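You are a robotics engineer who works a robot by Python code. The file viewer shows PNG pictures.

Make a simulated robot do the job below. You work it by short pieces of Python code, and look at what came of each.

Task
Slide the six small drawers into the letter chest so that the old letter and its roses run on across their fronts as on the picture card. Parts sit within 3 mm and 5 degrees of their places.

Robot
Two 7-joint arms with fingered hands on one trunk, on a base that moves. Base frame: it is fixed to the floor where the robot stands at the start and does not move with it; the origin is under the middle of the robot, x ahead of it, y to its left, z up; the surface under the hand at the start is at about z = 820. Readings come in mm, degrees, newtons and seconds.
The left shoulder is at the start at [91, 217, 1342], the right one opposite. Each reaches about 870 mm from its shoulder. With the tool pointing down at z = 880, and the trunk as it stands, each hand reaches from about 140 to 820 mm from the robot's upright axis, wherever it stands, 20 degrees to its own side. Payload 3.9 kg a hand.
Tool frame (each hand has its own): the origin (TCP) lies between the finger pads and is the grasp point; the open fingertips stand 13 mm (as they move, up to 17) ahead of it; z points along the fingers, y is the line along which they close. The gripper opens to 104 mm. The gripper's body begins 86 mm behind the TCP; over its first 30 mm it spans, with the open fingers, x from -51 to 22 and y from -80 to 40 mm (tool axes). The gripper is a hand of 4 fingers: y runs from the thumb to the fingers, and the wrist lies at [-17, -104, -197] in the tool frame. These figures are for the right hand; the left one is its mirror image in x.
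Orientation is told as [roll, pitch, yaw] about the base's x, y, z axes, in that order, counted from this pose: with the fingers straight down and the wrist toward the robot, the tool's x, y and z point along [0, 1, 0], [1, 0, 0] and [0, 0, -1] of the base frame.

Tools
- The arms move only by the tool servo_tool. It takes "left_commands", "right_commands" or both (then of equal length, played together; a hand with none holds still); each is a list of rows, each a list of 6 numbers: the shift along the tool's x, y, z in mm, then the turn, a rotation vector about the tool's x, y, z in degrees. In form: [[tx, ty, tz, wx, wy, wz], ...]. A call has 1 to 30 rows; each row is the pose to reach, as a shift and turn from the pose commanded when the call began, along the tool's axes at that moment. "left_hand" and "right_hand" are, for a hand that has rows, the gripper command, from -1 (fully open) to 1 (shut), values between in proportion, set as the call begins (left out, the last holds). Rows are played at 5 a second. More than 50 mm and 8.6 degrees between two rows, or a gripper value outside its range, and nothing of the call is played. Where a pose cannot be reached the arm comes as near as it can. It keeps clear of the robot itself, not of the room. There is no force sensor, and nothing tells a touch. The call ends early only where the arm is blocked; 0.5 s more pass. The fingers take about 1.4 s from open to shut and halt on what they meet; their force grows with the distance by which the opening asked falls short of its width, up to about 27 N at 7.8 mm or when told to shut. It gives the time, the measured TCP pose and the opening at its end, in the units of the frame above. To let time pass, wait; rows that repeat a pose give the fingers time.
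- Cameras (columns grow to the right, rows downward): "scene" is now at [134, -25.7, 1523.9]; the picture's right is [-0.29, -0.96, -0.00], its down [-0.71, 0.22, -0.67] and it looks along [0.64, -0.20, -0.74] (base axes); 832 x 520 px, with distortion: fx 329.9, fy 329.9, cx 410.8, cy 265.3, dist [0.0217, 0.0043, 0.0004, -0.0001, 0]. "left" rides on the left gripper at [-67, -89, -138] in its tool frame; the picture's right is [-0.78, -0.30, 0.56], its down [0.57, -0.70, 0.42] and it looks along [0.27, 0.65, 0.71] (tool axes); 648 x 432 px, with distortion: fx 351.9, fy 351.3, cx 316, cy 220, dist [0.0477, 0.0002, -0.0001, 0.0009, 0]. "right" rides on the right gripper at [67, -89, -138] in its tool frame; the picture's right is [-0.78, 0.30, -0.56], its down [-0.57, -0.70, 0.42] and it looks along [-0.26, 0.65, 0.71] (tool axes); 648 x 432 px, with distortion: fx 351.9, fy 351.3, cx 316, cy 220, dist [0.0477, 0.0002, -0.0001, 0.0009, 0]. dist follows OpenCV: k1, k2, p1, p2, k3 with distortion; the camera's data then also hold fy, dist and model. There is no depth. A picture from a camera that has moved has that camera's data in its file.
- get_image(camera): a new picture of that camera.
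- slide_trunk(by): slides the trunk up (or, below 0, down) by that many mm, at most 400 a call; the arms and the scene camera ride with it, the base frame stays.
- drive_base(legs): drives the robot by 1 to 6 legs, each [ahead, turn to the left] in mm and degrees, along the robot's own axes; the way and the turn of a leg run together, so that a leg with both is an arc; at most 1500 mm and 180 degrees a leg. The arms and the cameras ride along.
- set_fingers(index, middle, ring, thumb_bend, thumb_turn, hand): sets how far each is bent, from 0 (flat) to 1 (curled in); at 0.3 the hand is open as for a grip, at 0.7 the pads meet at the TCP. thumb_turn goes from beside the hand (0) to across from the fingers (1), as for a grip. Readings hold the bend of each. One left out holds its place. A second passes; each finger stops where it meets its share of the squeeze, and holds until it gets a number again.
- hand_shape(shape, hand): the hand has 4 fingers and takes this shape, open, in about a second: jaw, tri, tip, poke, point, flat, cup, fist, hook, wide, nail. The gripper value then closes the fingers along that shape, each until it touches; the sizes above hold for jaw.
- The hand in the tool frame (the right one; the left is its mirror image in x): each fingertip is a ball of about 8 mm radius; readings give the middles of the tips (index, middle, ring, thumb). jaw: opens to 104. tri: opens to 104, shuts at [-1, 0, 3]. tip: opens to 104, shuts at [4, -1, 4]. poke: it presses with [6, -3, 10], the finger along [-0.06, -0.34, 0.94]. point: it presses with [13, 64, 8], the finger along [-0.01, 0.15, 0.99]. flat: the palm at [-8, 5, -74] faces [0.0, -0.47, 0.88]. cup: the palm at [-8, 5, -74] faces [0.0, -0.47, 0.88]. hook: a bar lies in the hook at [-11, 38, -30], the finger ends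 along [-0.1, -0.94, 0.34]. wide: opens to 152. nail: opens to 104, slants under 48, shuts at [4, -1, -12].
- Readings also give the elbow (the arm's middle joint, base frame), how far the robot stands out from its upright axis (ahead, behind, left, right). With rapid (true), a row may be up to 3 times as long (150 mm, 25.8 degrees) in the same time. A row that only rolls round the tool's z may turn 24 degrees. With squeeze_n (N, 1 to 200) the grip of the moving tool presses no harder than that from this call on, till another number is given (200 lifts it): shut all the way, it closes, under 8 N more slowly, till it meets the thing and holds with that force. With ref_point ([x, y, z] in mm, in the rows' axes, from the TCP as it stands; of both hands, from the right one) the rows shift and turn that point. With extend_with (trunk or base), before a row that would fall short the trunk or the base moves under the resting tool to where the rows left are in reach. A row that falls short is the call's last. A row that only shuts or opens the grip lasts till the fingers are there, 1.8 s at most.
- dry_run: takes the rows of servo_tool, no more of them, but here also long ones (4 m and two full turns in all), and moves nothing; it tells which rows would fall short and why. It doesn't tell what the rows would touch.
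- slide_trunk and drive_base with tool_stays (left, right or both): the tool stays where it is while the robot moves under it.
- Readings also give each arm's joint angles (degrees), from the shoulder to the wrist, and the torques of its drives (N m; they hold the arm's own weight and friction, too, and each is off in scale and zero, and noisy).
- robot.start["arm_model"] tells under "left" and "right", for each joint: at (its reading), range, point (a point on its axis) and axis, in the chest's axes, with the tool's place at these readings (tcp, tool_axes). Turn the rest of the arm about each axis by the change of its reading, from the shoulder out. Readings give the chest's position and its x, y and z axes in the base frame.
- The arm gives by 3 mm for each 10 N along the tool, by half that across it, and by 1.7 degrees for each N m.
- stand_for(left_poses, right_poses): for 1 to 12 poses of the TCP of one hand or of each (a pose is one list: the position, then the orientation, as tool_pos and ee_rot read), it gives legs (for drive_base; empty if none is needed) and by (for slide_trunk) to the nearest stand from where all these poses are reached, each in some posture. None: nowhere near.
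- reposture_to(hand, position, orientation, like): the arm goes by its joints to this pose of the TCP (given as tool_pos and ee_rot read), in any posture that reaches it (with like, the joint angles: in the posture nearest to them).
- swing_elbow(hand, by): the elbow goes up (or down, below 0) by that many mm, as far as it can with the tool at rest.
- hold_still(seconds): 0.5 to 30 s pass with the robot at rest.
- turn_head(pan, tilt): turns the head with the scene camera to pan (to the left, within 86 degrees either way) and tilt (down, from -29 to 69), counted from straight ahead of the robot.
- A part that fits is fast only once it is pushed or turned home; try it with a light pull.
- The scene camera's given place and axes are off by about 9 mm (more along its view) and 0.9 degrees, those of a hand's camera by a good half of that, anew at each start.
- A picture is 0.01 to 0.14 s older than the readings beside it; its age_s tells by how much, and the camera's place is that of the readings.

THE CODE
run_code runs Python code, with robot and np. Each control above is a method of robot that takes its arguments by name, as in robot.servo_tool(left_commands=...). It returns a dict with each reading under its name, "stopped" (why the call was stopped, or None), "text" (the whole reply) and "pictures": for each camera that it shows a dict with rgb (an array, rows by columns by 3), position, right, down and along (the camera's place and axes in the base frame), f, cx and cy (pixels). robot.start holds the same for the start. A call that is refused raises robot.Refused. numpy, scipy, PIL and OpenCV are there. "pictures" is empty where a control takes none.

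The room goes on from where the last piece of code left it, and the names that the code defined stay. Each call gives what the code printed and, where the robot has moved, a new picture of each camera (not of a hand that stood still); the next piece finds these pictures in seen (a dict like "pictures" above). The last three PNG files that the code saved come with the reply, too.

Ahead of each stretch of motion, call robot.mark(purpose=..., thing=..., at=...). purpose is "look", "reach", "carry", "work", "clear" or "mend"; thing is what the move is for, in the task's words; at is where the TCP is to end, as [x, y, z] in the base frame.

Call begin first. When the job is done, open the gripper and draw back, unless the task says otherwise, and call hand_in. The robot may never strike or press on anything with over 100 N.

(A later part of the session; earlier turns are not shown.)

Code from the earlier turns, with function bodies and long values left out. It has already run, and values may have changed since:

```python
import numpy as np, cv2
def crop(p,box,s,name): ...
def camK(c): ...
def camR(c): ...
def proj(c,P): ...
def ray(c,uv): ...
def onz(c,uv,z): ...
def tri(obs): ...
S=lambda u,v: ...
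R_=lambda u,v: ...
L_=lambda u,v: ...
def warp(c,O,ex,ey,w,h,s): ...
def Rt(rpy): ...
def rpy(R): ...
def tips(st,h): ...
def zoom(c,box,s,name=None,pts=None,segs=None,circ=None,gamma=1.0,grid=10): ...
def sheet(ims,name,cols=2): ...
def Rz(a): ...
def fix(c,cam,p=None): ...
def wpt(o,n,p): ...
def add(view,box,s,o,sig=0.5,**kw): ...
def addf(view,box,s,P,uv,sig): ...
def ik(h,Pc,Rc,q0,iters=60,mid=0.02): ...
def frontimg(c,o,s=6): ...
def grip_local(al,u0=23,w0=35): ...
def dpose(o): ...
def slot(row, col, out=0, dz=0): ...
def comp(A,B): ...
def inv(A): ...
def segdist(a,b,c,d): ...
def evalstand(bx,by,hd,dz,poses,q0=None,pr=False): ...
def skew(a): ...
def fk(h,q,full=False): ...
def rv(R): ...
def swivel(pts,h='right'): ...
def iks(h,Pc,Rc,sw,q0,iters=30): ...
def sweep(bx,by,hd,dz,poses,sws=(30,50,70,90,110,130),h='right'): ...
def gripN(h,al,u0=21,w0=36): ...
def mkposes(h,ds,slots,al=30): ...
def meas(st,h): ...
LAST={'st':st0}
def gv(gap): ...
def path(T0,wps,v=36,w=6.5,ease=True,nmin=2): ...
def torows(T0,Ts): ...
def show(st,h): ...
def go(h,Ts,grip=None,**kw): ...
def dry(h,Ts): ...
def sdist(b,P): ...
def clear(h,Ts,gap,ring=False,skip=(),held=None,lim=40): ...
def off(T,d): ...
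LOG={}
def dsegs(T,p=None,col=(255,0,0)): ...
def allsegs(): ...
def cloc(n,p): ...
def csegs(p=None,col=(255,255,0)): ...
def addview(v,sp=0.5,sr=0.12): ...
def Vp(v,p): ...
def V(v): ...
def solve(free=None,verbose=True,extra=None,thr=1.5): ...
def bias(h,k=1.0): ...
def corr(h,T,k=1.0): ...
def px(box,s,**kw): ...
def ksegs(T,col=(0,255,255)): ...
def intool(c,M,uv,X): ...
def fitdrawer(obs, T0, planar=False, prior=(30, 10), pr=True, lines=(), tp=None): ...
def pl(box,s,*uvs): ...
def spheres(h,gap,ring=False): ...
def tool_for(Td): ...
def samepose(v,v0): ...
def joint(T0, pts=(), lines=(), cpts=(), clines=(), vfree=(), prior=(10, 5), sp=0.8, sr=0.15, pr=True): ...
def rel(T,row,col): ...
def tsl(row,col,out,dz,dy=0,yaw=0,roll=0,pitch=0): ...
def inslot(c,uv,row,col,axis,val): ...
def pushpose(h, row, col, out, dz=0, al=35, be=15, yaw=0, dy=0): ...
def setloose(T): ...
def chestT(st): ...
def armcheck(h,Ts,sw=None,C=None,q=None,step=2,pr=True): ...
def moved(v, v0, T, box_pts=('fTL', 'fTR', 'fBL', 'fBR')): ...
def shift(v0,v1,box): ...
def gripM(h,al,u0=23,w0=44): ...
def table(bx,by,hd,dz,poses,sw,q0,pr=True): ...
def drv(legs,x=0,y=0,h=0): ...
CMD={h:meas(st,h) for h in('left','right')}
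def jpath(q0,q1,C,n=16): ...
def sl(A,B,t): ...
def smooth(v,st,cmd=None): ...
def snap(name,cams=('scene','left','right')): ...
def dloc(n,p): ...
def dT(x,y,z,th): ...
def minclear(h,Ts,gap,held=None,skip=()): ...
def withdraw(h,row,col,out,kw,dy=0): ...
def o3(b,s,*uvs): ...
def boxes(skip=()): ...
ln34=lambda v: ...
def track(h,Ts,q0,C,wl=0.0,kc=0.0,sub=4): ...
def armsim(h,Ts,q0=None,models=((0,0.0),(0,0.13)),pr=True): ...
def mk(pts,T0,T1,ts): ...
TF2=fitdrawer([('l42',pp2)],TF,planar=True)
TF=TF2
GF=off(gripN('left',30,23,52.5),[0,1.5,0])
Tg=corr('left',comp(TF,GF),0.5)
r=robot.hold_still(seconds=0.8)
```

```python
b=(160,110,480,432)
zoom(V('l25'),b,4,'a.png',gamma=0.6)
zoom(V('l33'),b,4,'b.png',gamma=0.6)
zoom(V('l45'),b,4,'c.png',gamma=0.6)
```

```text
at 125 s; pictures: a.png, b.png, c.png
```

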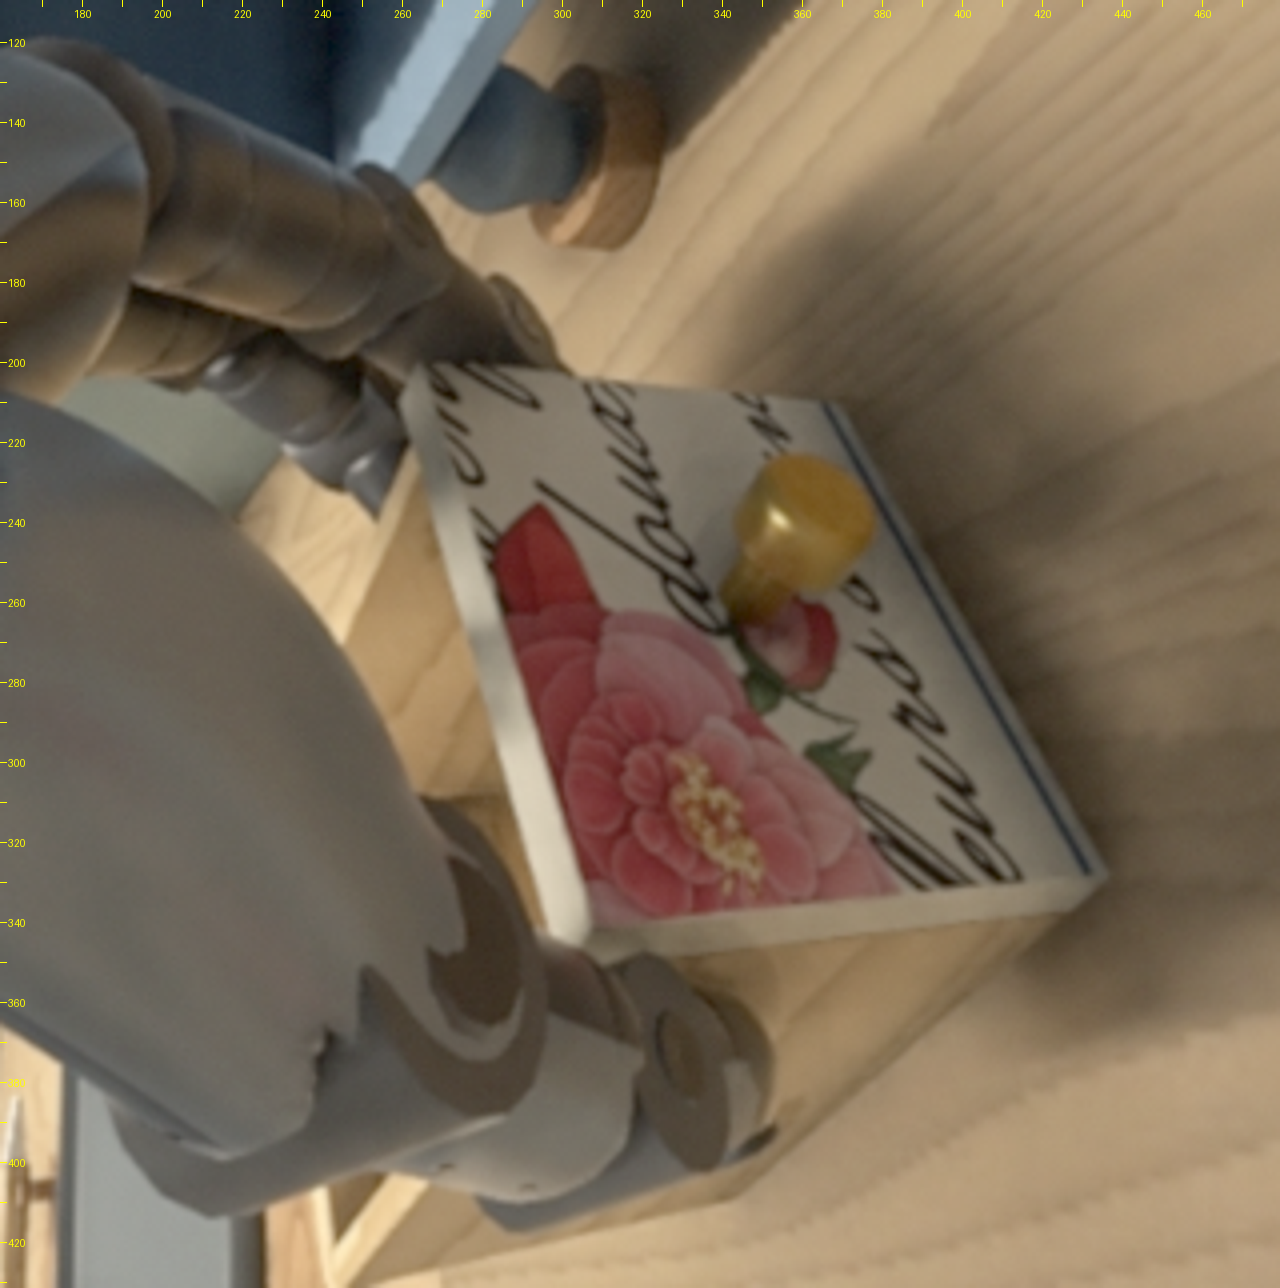

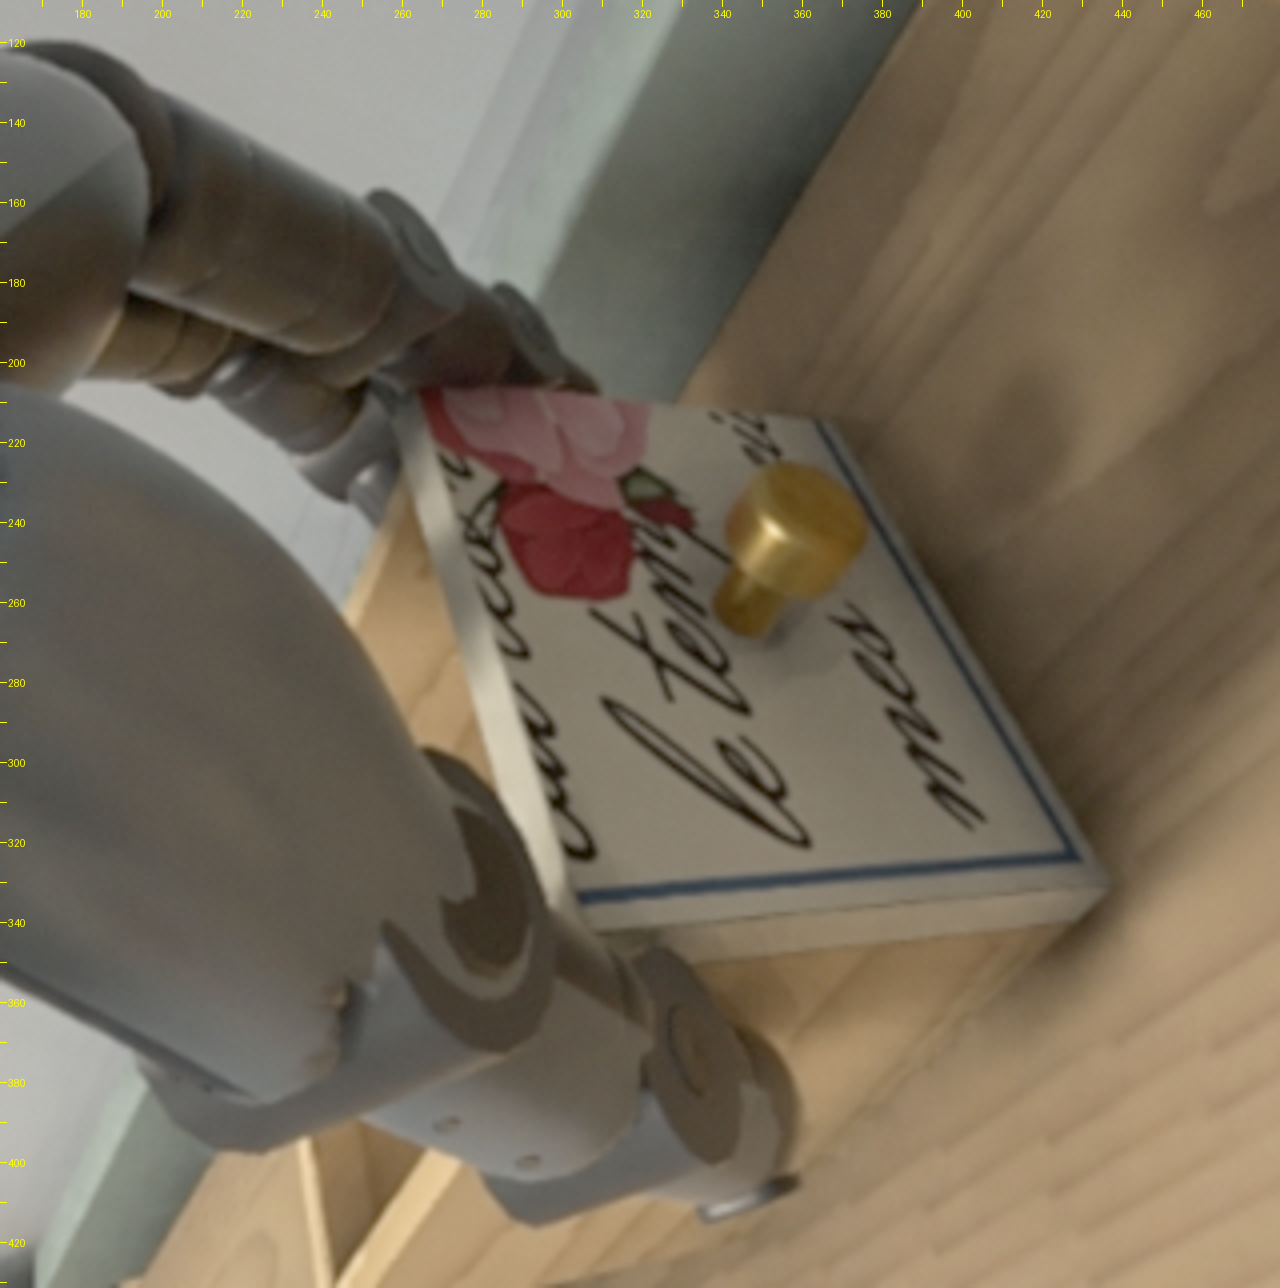

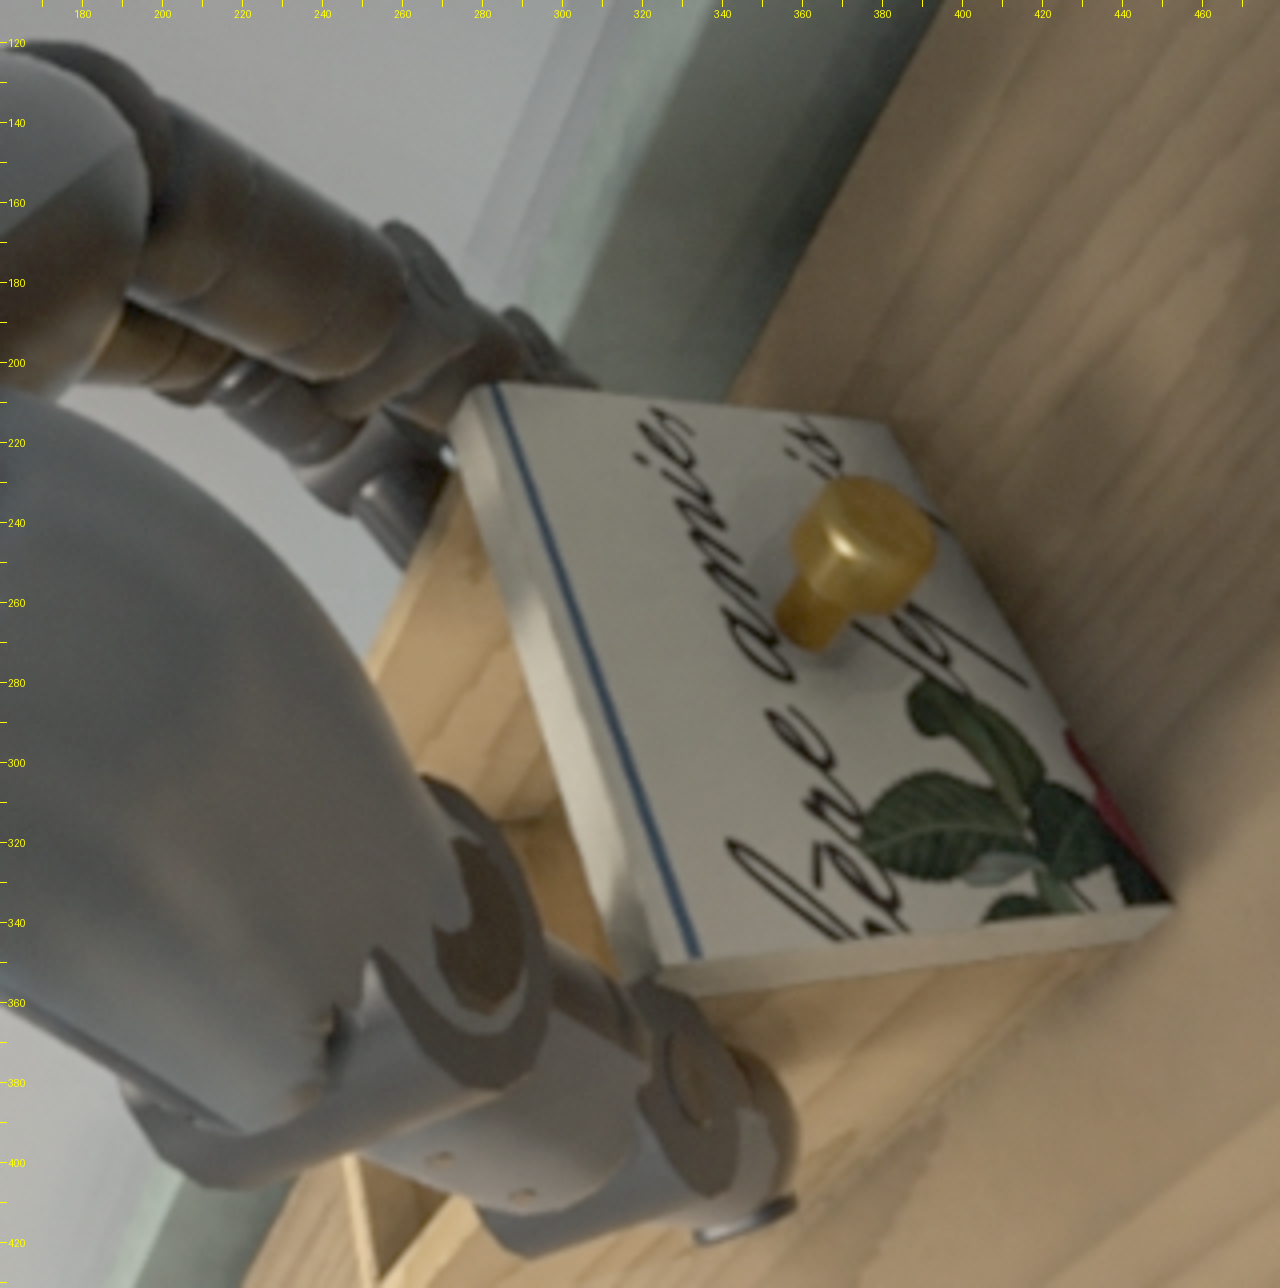

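```python
b=(255,185,470,380)
zoom(V('l45'),b,6,'a.png',gamma=0.6)
pp3=px((160,110,480,432),4,fTR=(471,380),fBR=(888,424),fBL=(1178,902),fTL=(661,963),gTR=(445,424),gBL=(1140,937))
T5=fitdrawer([('l45',pp3)],TF,planar=True)
T6=fitdrawer([('l45',pp3)],TF,planar=False)
M=meas(LAST['st'],'left')
for T in (T5,T6):
    print(comp(inv(T),M)[0], rpy(comp(inv(T),M)[1]),[ (inv(T)[0]+inv(T)[1]@t).round(1) for t in tips(LAST['st'],'left')])
zoom(V('l45'),(160,110,480,432),4,'b.png',gamma=0.6,segs=dsegs(T5)+ksegs(T5))
```

```text
fit [ 898.789 -525.324  833.297] [ 0.     0.    85.501] sd [0.159 0.19  0.245] 
  res [-1.5 -0.3 -1.9 -0.7  0.4  0.2  1.8  0.2  0.1 -0.1 -0.7  0.3]
fit [ 898.742 -525.431  832.828] [ 0.653  0.898 85.368] sd [0.284 0.331 0.354 0.319 0.199 0.309] 
  res [-0.6  0.1 -0.5 -0.7  0.5  0.2  0.  -0.3  1.2  0.2 -0.4  0.3]
[22.808 -2.731 53.403] [ 29.8     0.    -90.101] [array([ 16.6, -50.3,  42.3]), array([ 33.7, -43.1,  55.3]), array([ 19. ,   4.6, 121.3]), array([24.5, 44.9, 50. ])]
[22.078 -2.098 54.252] [ 30.697  -0.653 -89.968] [array([ 16.2, -49.8,  43.6]), array([ 33.1, -42.4,  56.8]), array([ 17.2,   6. , 122. ]), array([23.7, 45.5, 50.3])]
at 125 s; pictures: a.png, b.png
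```

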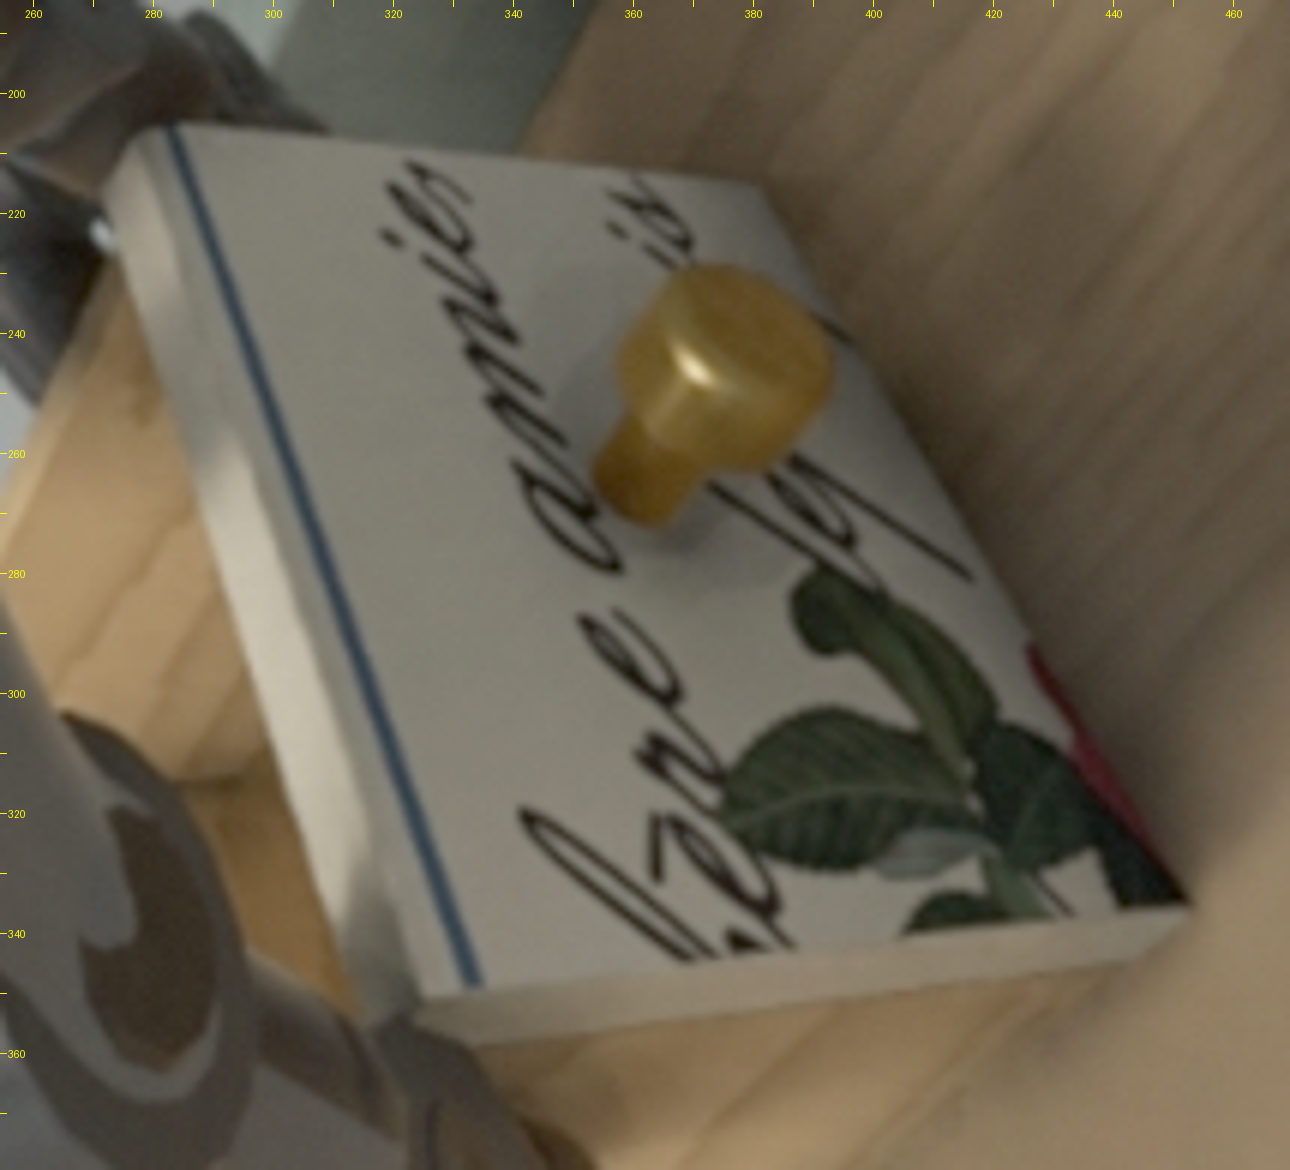

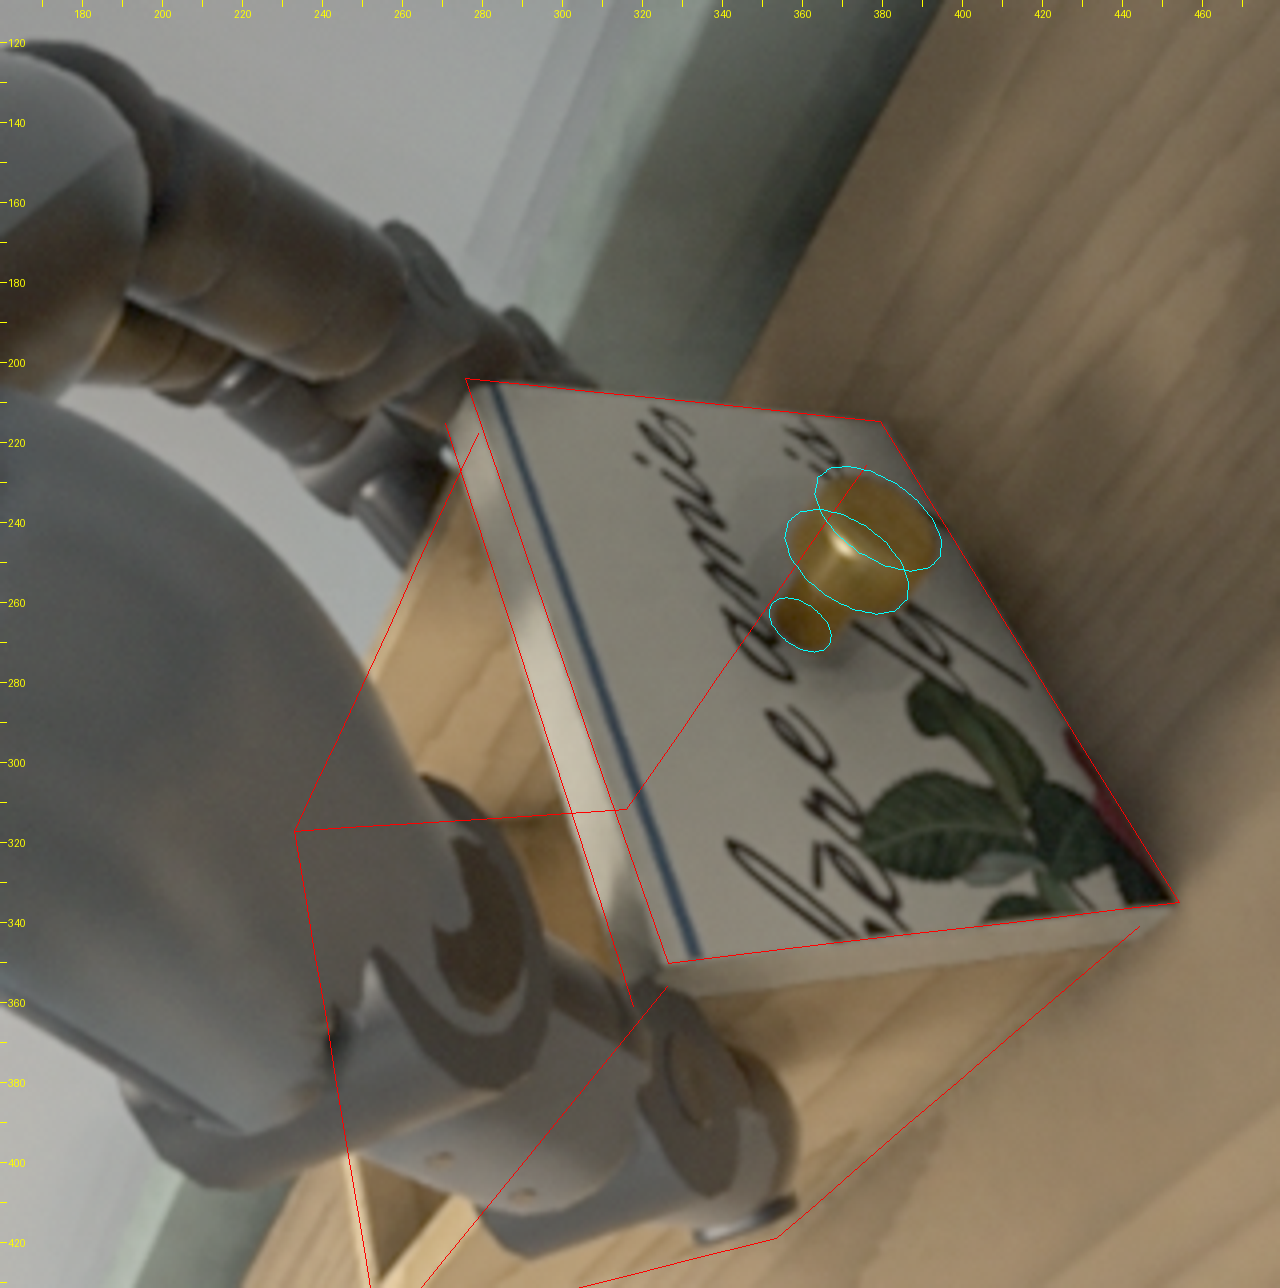

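```python
TF=T5
GF=off(gripN('left',30,23,53),[0,-1.8,0])
Tg=corr('left',comp(TF,GF),0.6)
print(Tg[0]-CMD['left'][0],rpy(Tg[1]))
robot.mark(purpose='mend',thing='grip on the leaf drawer',at=[float(x) for x in Tg[0]])
r=go('left',[Tg]*2,grip=gv(91))
print(LAST['st']['left_bend'])
t=np.array(LAST['st']['left_fingertips'])
if t[0,1]>50 and t[1,1]>50 and t[3,1]<-50:
    r=go('left',[Tg]*7,grip=1,squeeze_n=15)
    print(LAST['st']['left_bend'])
snap('46',('left',))
zoom(V('l46'),(160,110,480,432),4,'b.png',gamma=0.6,segs=dsegs(T5)+ksegs(T5))
```

```text
[-1.059  0.142 -0.001] [30.15   0.001 -4.53 ]
t=125.8 stopped=None pos=[ 902.1 -501.1  886.6] rpy=[30.0, 0.0, -4.6] err=[-0.507  1.253  0.905] roterr=[-0.15   0.011 -0.07 ] gap=86.4
  q=[35.8, 29.9, -25.8, 37.9, -5.6, -64.7, 51.8] elbow=[517.9, -382.6, 1164.1] chest=[90.0, -416.1, 1349.8] tips=[[-10.9, 49.4, 5.6], [11.3, 43.3, 3.9], [30.4, -7.3, -60.8], [0.8, -52.1, 3.2]]
[0.36, 0.42, 1.0, 0.36, 0.99]
at 126 s; pictures: scene, left, b.png
```

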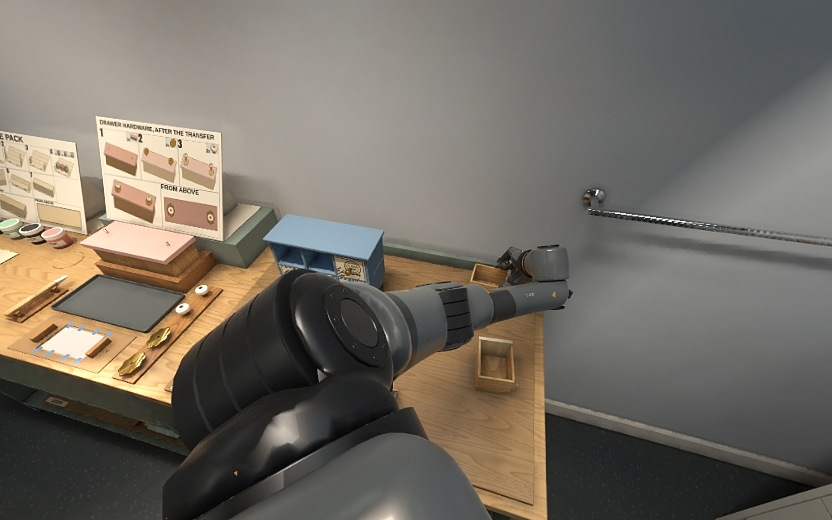

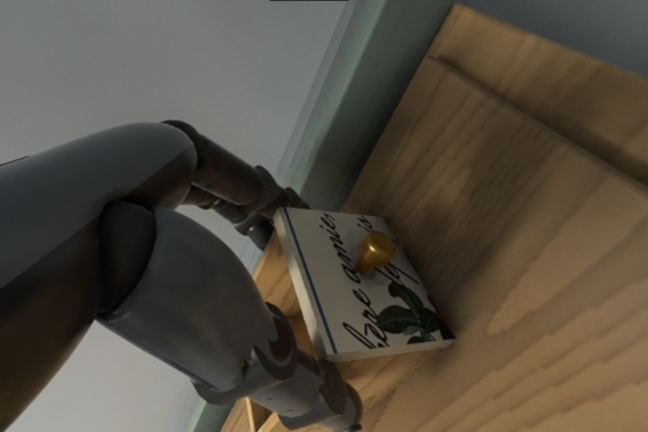

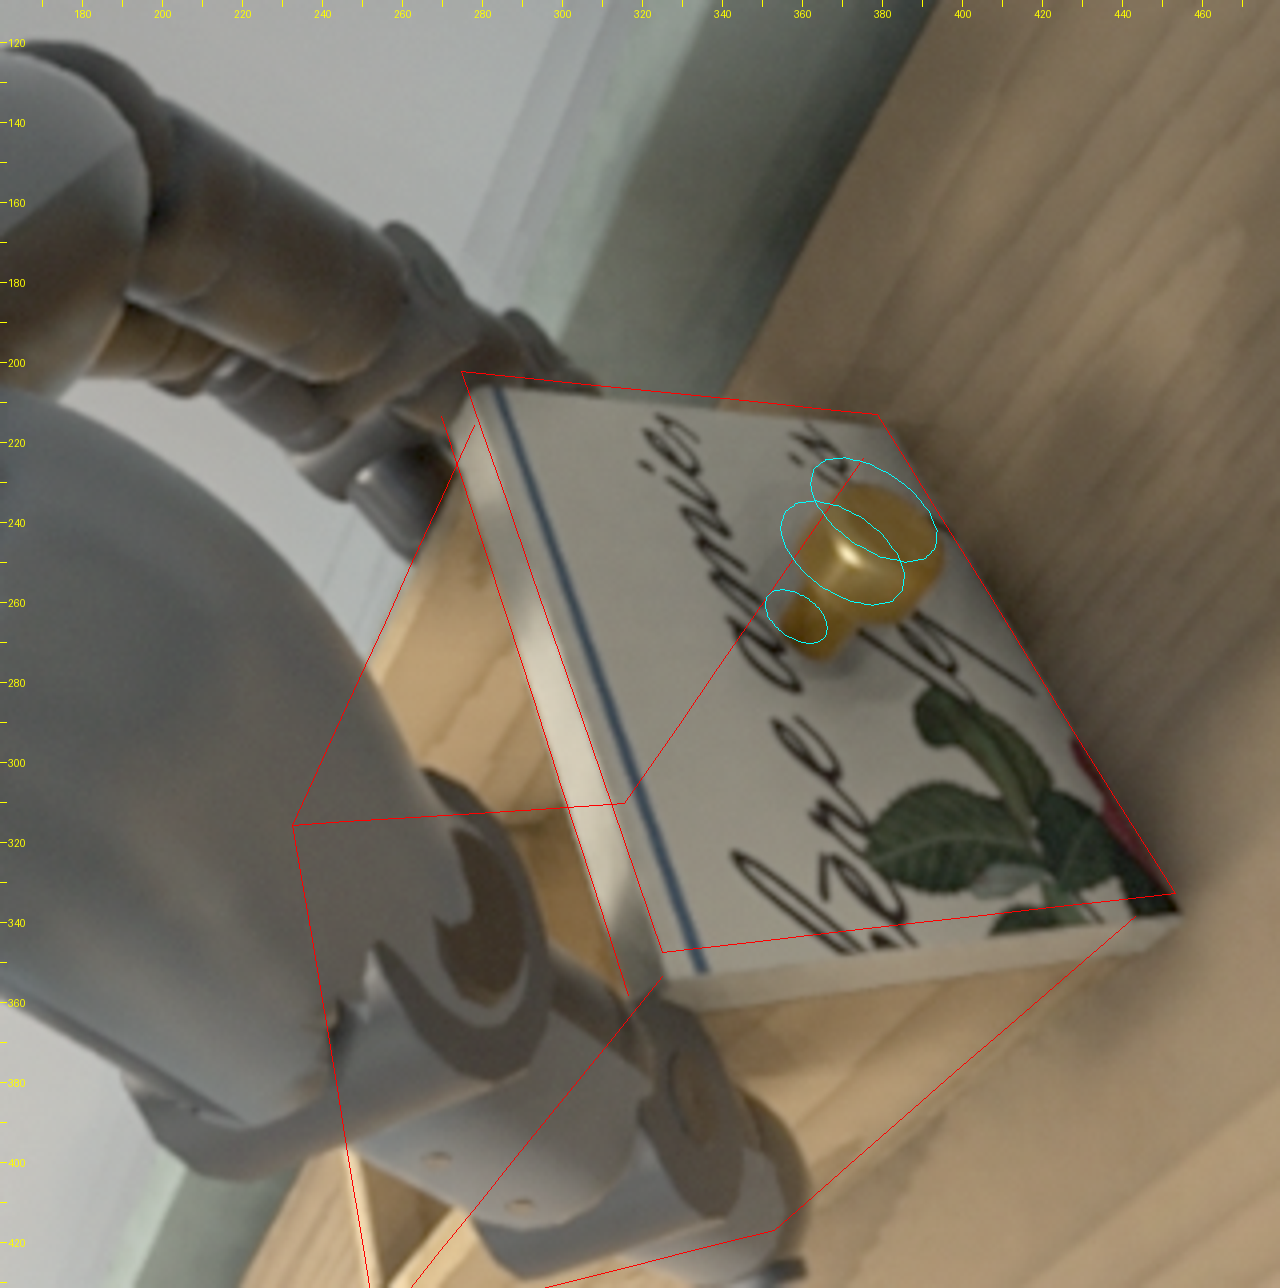

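```python
r=go('left',[Tg]*2,grip=gv(101))
print(LAST['st']['left_bend'])
snap('47',('left',))
zoom(V('l47'),(160,110,480,432),4,'b.png',gamma=0.6,segs=dsegs(T5)+ksegs(T5))
```

```text
t=127.1 stopped=None pos=[ 902.  -501.2  886.4] rpy=[30.0, -0.1, -4.6] err=[-0.607  1.153  0.705] roterr=[-0.158 -0.089 -0.07 ] gap=97.5
  q=[35.8, 29.9, -25.9, 37.8, -5.7, -64.7, 51.9] elbow=[518.8, -387.3, 1161.4] chest=[90.1, -416.0, 1349.8] tips=[[-12.2, 54.0, 4.3], [12.0, 58.0, 3.9], [29.2, -6.8, -54.6], [0.2, -59.1, 0.6]]
[0.33, 0.32, 0.95, 0.32, 0.98]
at 127 s; pictures: scene, left, b.png
```

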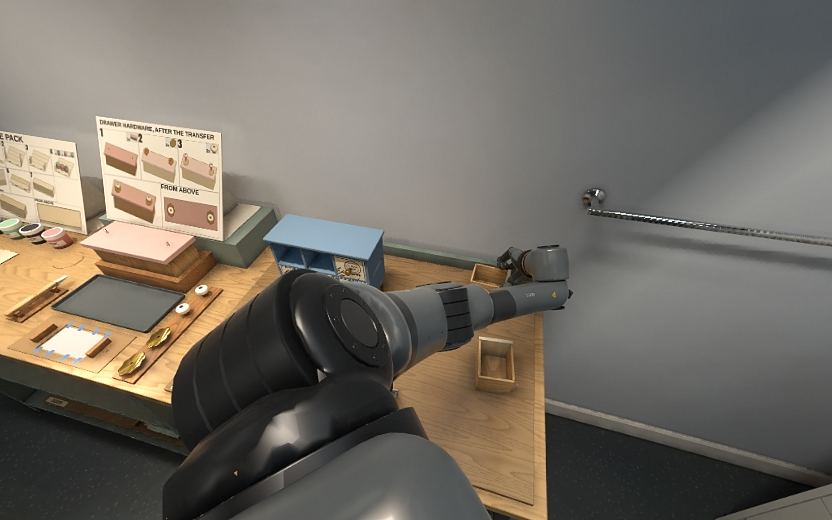

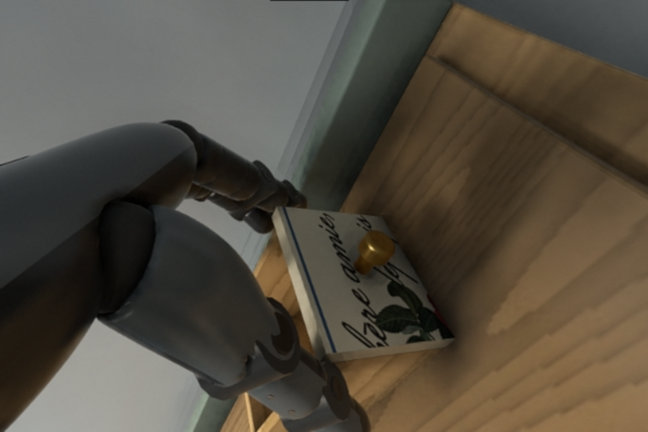

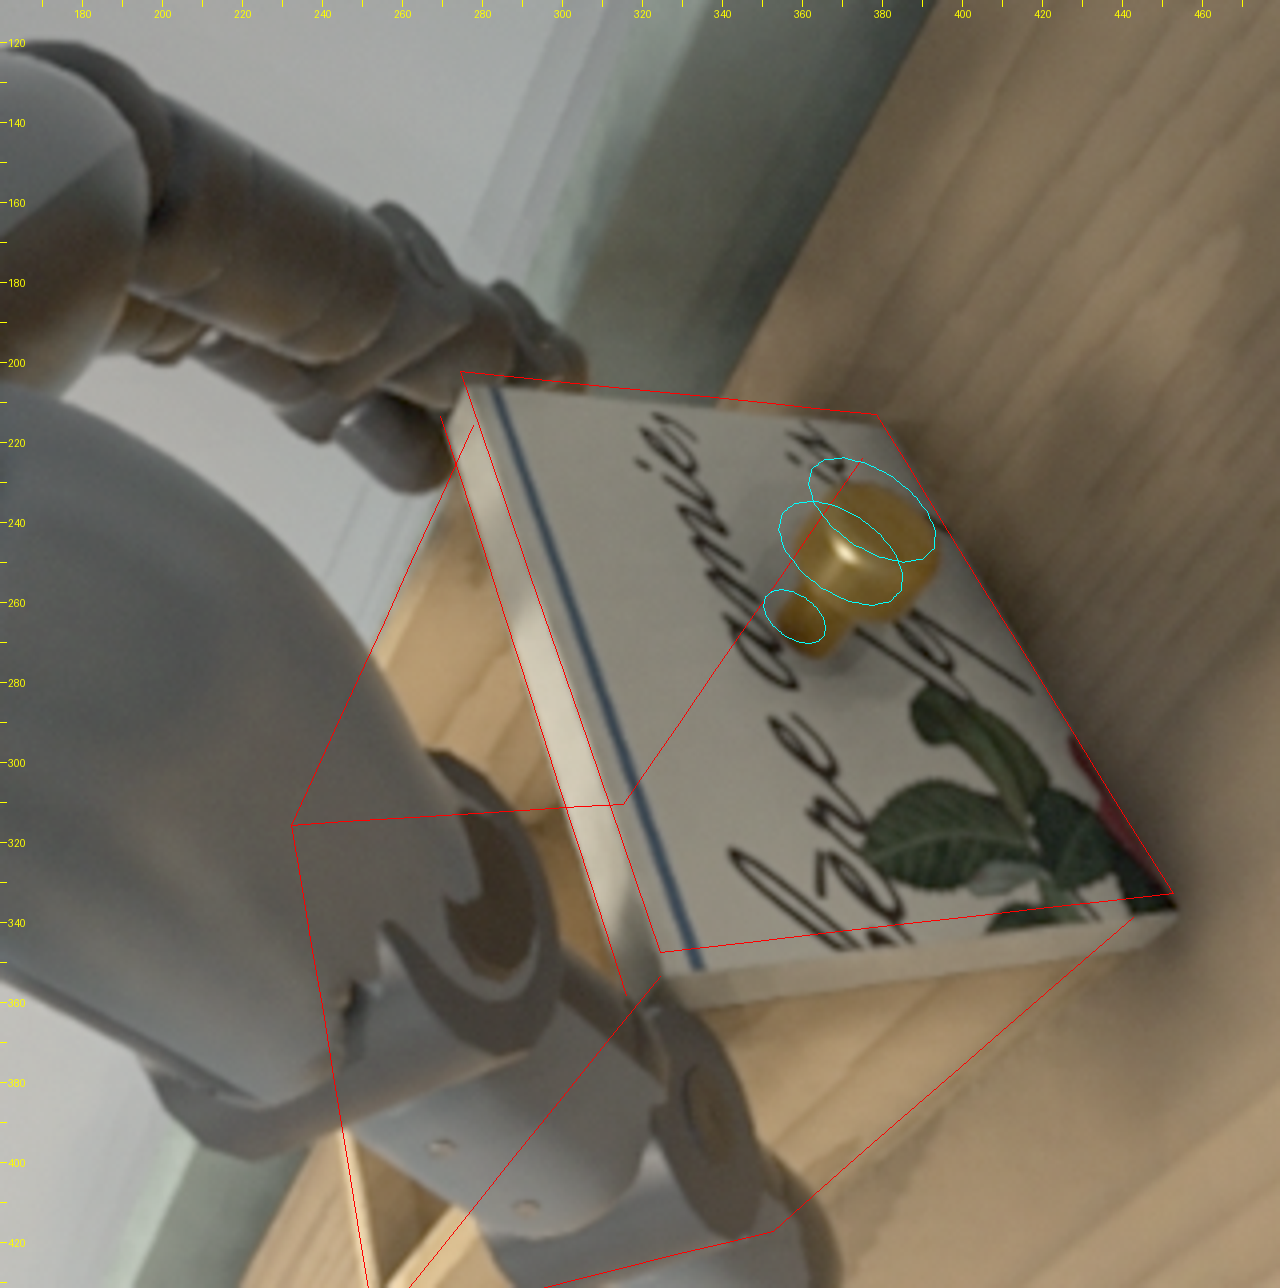

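```python
r=go('left',[Tg]*7,grip=1,squeeze_n=15)
print(LAST['st']['left_bend'])
snap('48',('left',))
zoom(V('l48'),(160,110,480,432),4,'b.png',gamma=0.6,segs=dsegs(T5)+ksegs(T5))
```

```text
t=129.2 stopped=None pos=[ 902.1 -501.3  886.9] rpy=[29.9, 0.0, -4.6] err=[-0.507  1.053  1.205] roterr=[-0.249  0.019 -0.07 ] gap=85.6
  q=[35.7, 29.9, -25.8, 38.0, -5.7, -64.7, 51.9] elbow=[518.3, -384.6, 1160.9] chest=[90.0, -416.0, 1349.9] tips=[[-10.3, 47.3, 6.0], [10.5, 40.4, 4.1], [29.9, -6.6, -58.8], [0.1, -47.9, 4.4]]
[0.37, 0.45, 0.98, 0.35, 0.99]
at 129 s; pictures: scene, left, b.png
```

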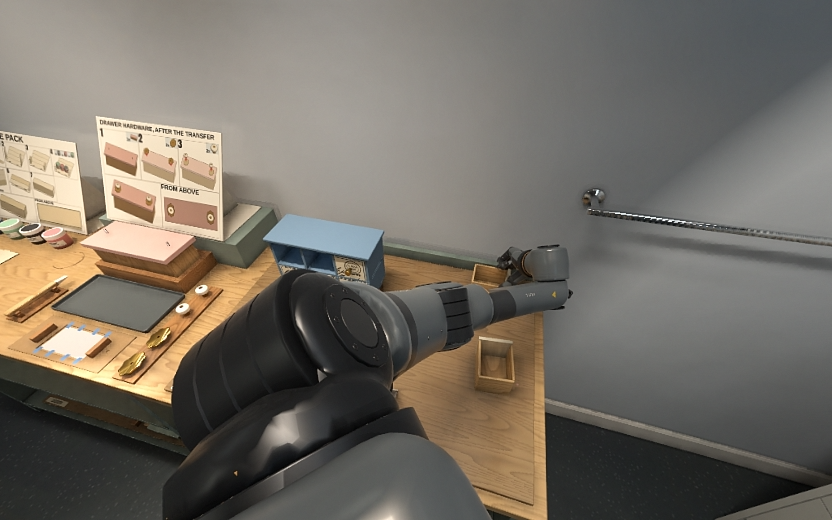

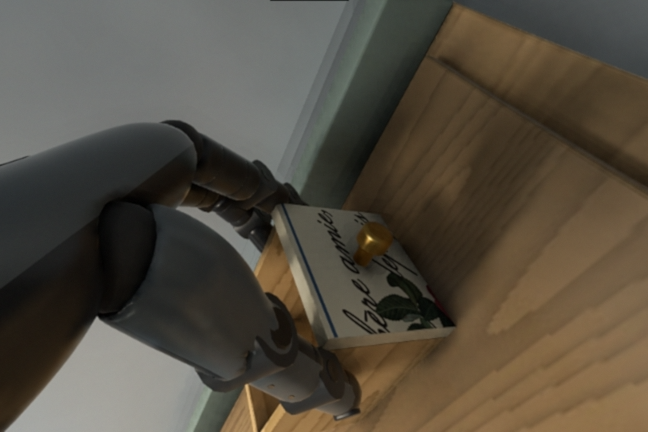

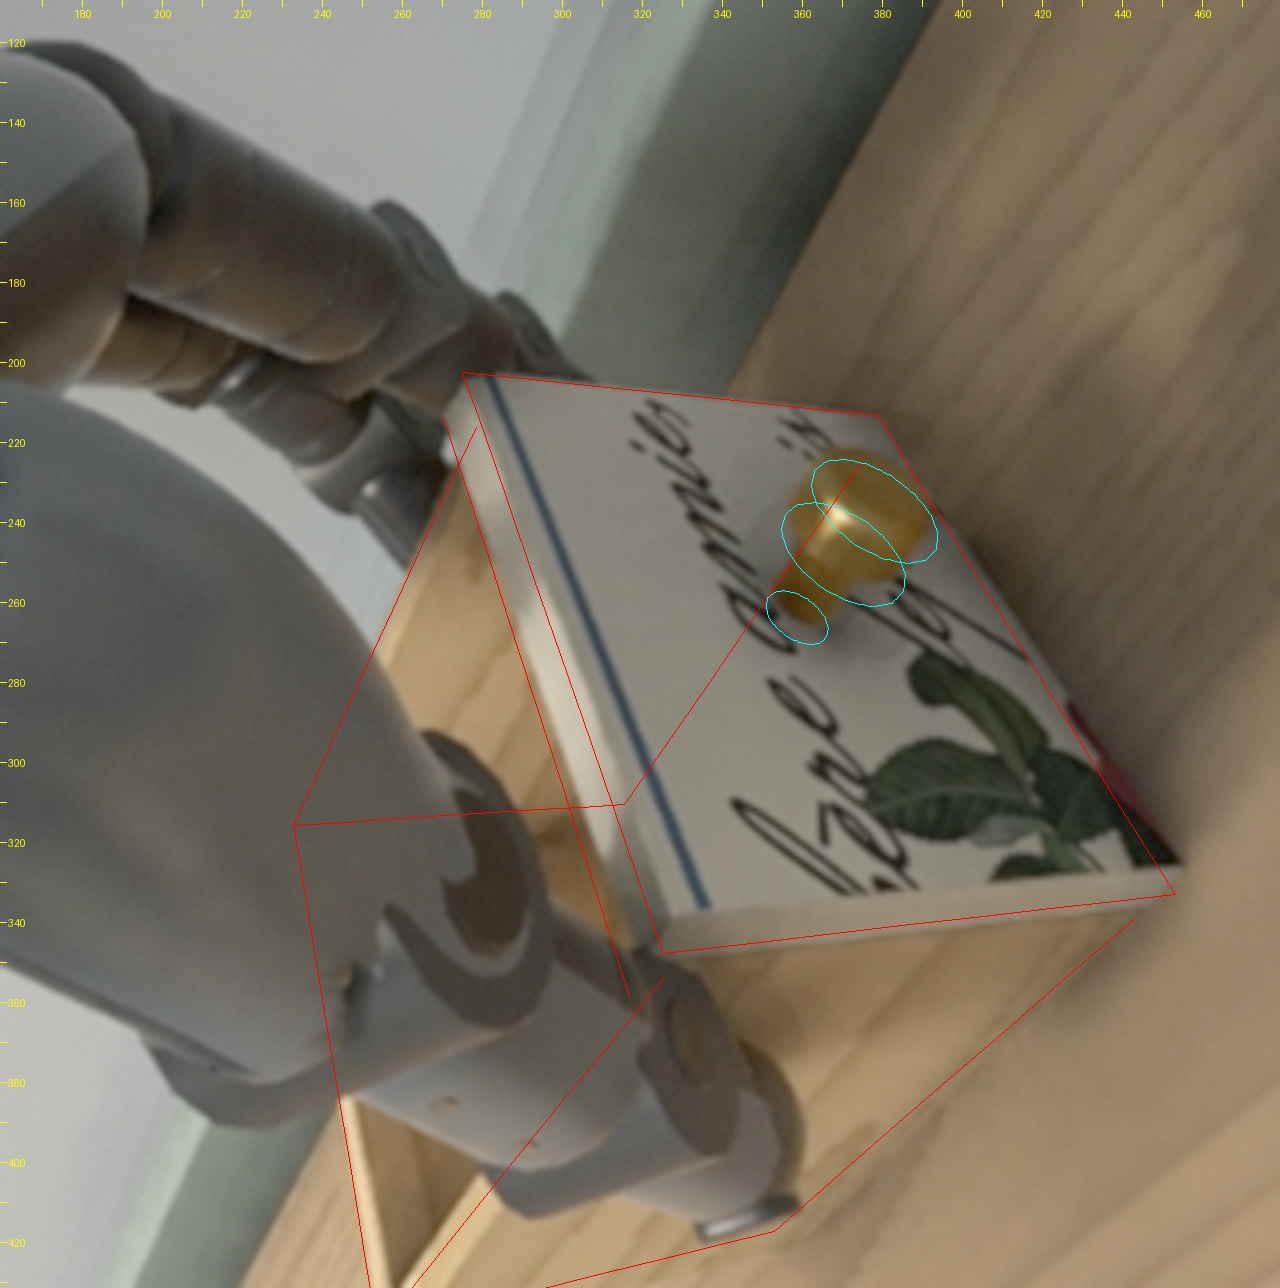

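```python
pp4=px((160,110,480,432),4,fTR=(466,372),fBR=(872,410),fBL=(1186,862),fTL=(672,916),gTR=(441,418),gBL=(1150,896))
T7=fitdrawer([('l48',pp4)],TF,planar=True)
T8=fitdrawer([('l48',pp4)],TF,planar=False)
M=meas(LAST['st'],'left')
for T in (T7,T8):
    print(comp(inv(T),M)[0], rpy(comp(inv(T),M)[1]),[ (inv(T)[0]+inv(T)[1]@t).round(1) for t in tips(LAST['st'],'left')])
zoom(V('l48'),(160,110,480,432),4,'b.png',gamma=0.6,segs=dsegs(T7)+ksegs(T7))
for al,u0,w0 in ((18,25,55.5),(20,25,55),(22,25,54.5),(24,26,54)):
    G=off(gripN('left',al,u0,w0),[0,-2.5,0])
    for out in (48,50):
        print(al,out,end=' '); clear('left',[comp(slot(1,1,out,0.5),G)],73)
    print('   open',end=' ');clear('left',[comp(slot(1,1,48,0.5),G)],94)
```

```text
fit [ 900.23  -526.911  833.297] [ 0.     0.    88.888] sd [0.158 0.182 0.248] 
  res [-2.  -0.8 -0.2  0.6  0.5  0.2  0.8 -0.5 -0.4 -0.6 -0.6  1.8]
fit [ 900.856 -526.794  832.482] [ 0.082  0.971 88.488] sd [0.315 0.328 0.364 0.307 0.2   0.279] 
  res [-1.3  0.   0.5 -0.1  0.2 -0.6  0.2 -0.1  0.6  0.1 -0.6  0.8]
[25.643 -1.373 53.603] [ 29.9     0.    -93.488] [array([ 16.8, -48.2,  43.3]), array([ 34.3, -42.4,  55.3]), array([ 22.7,   5.4, 119.5]), array([30.8, 46.3, 49.8])]
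[24.592 -0.492 54.843] [ 30.874  -0.03  -93.087] [array([ 16.3, -47.4,  44.4]), array([ 33.5, -41.4,  56.7]), array([ 20.4,   6.4, 120.7]), array([29.5, 47.2, 51.1])]
18 48 clearance {'chest': (3.3, 'mid', 0), 'top': (2.5, 'mid', 0), 'Aknob': (22.7, 'idx', 0)}
18 50 clearance {'chest': (5.3, 'mid', 0), 'top': (4.5, 'mid', 0), 'Aknob': (23.5, 'idx', 0)}
   open clearance {'chest': (3.3, 'mid', 0), 'top': (2.5, 'mid', 0), 'Aknob': (13.7, 'idx', 0)}
20 48 clearance {'chest': (3.3, 'mid', 0), 'top': (3.1, 'mid', 0), 'Aknob': (22.5, 'idx', 0)}
20 50 clearance {'chest': (5.3, 'mid', 0), 'top': (5.1, 'mid', 0), 'Aknob': (23.2, 'idx', 0)}
   open clearance {'chest': (3.3, 'mid', 0), 'top': (3.1, 'mid', 0), 'Aknob': (13.2, 'idx', 0)}
22 48 clearance {'chest': (3.3, 'mid', 0), 'top': (3.8, 'mid', 0), 'Aknob': (22.2, 'idx', 0)}
22 50 clearance {'chest': (5.3, 'mid', 0), 'top': (5.8, 'mid', 0), 'Aknob': (22.9, 'idx', 0)}
   open clearance {'chest': (3.3, 'mid', 0), 'top': (3.8, 'mid', 0), 'Aknob': (12.9, 'idx', 0)}
24 48 clearance {'chest': (2.3, 'mid', 0), 'top': (3.4, 'mid', 0), 'Aknob': (21.7, 'idx', 0)}
24 50 clearance {'chest': (4.3, 'mid', 0), 'top': (5.4, 'mid', 0), 'Aknob': (22.3, 'idx', 0)}
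   open clearance {'chest': (2.3, 'mid', 0), 'top': (3.4, 'mid', 0), 'Aknob': (12.1, 'idx', 0)}
at 129 s; pictures: b.png
```

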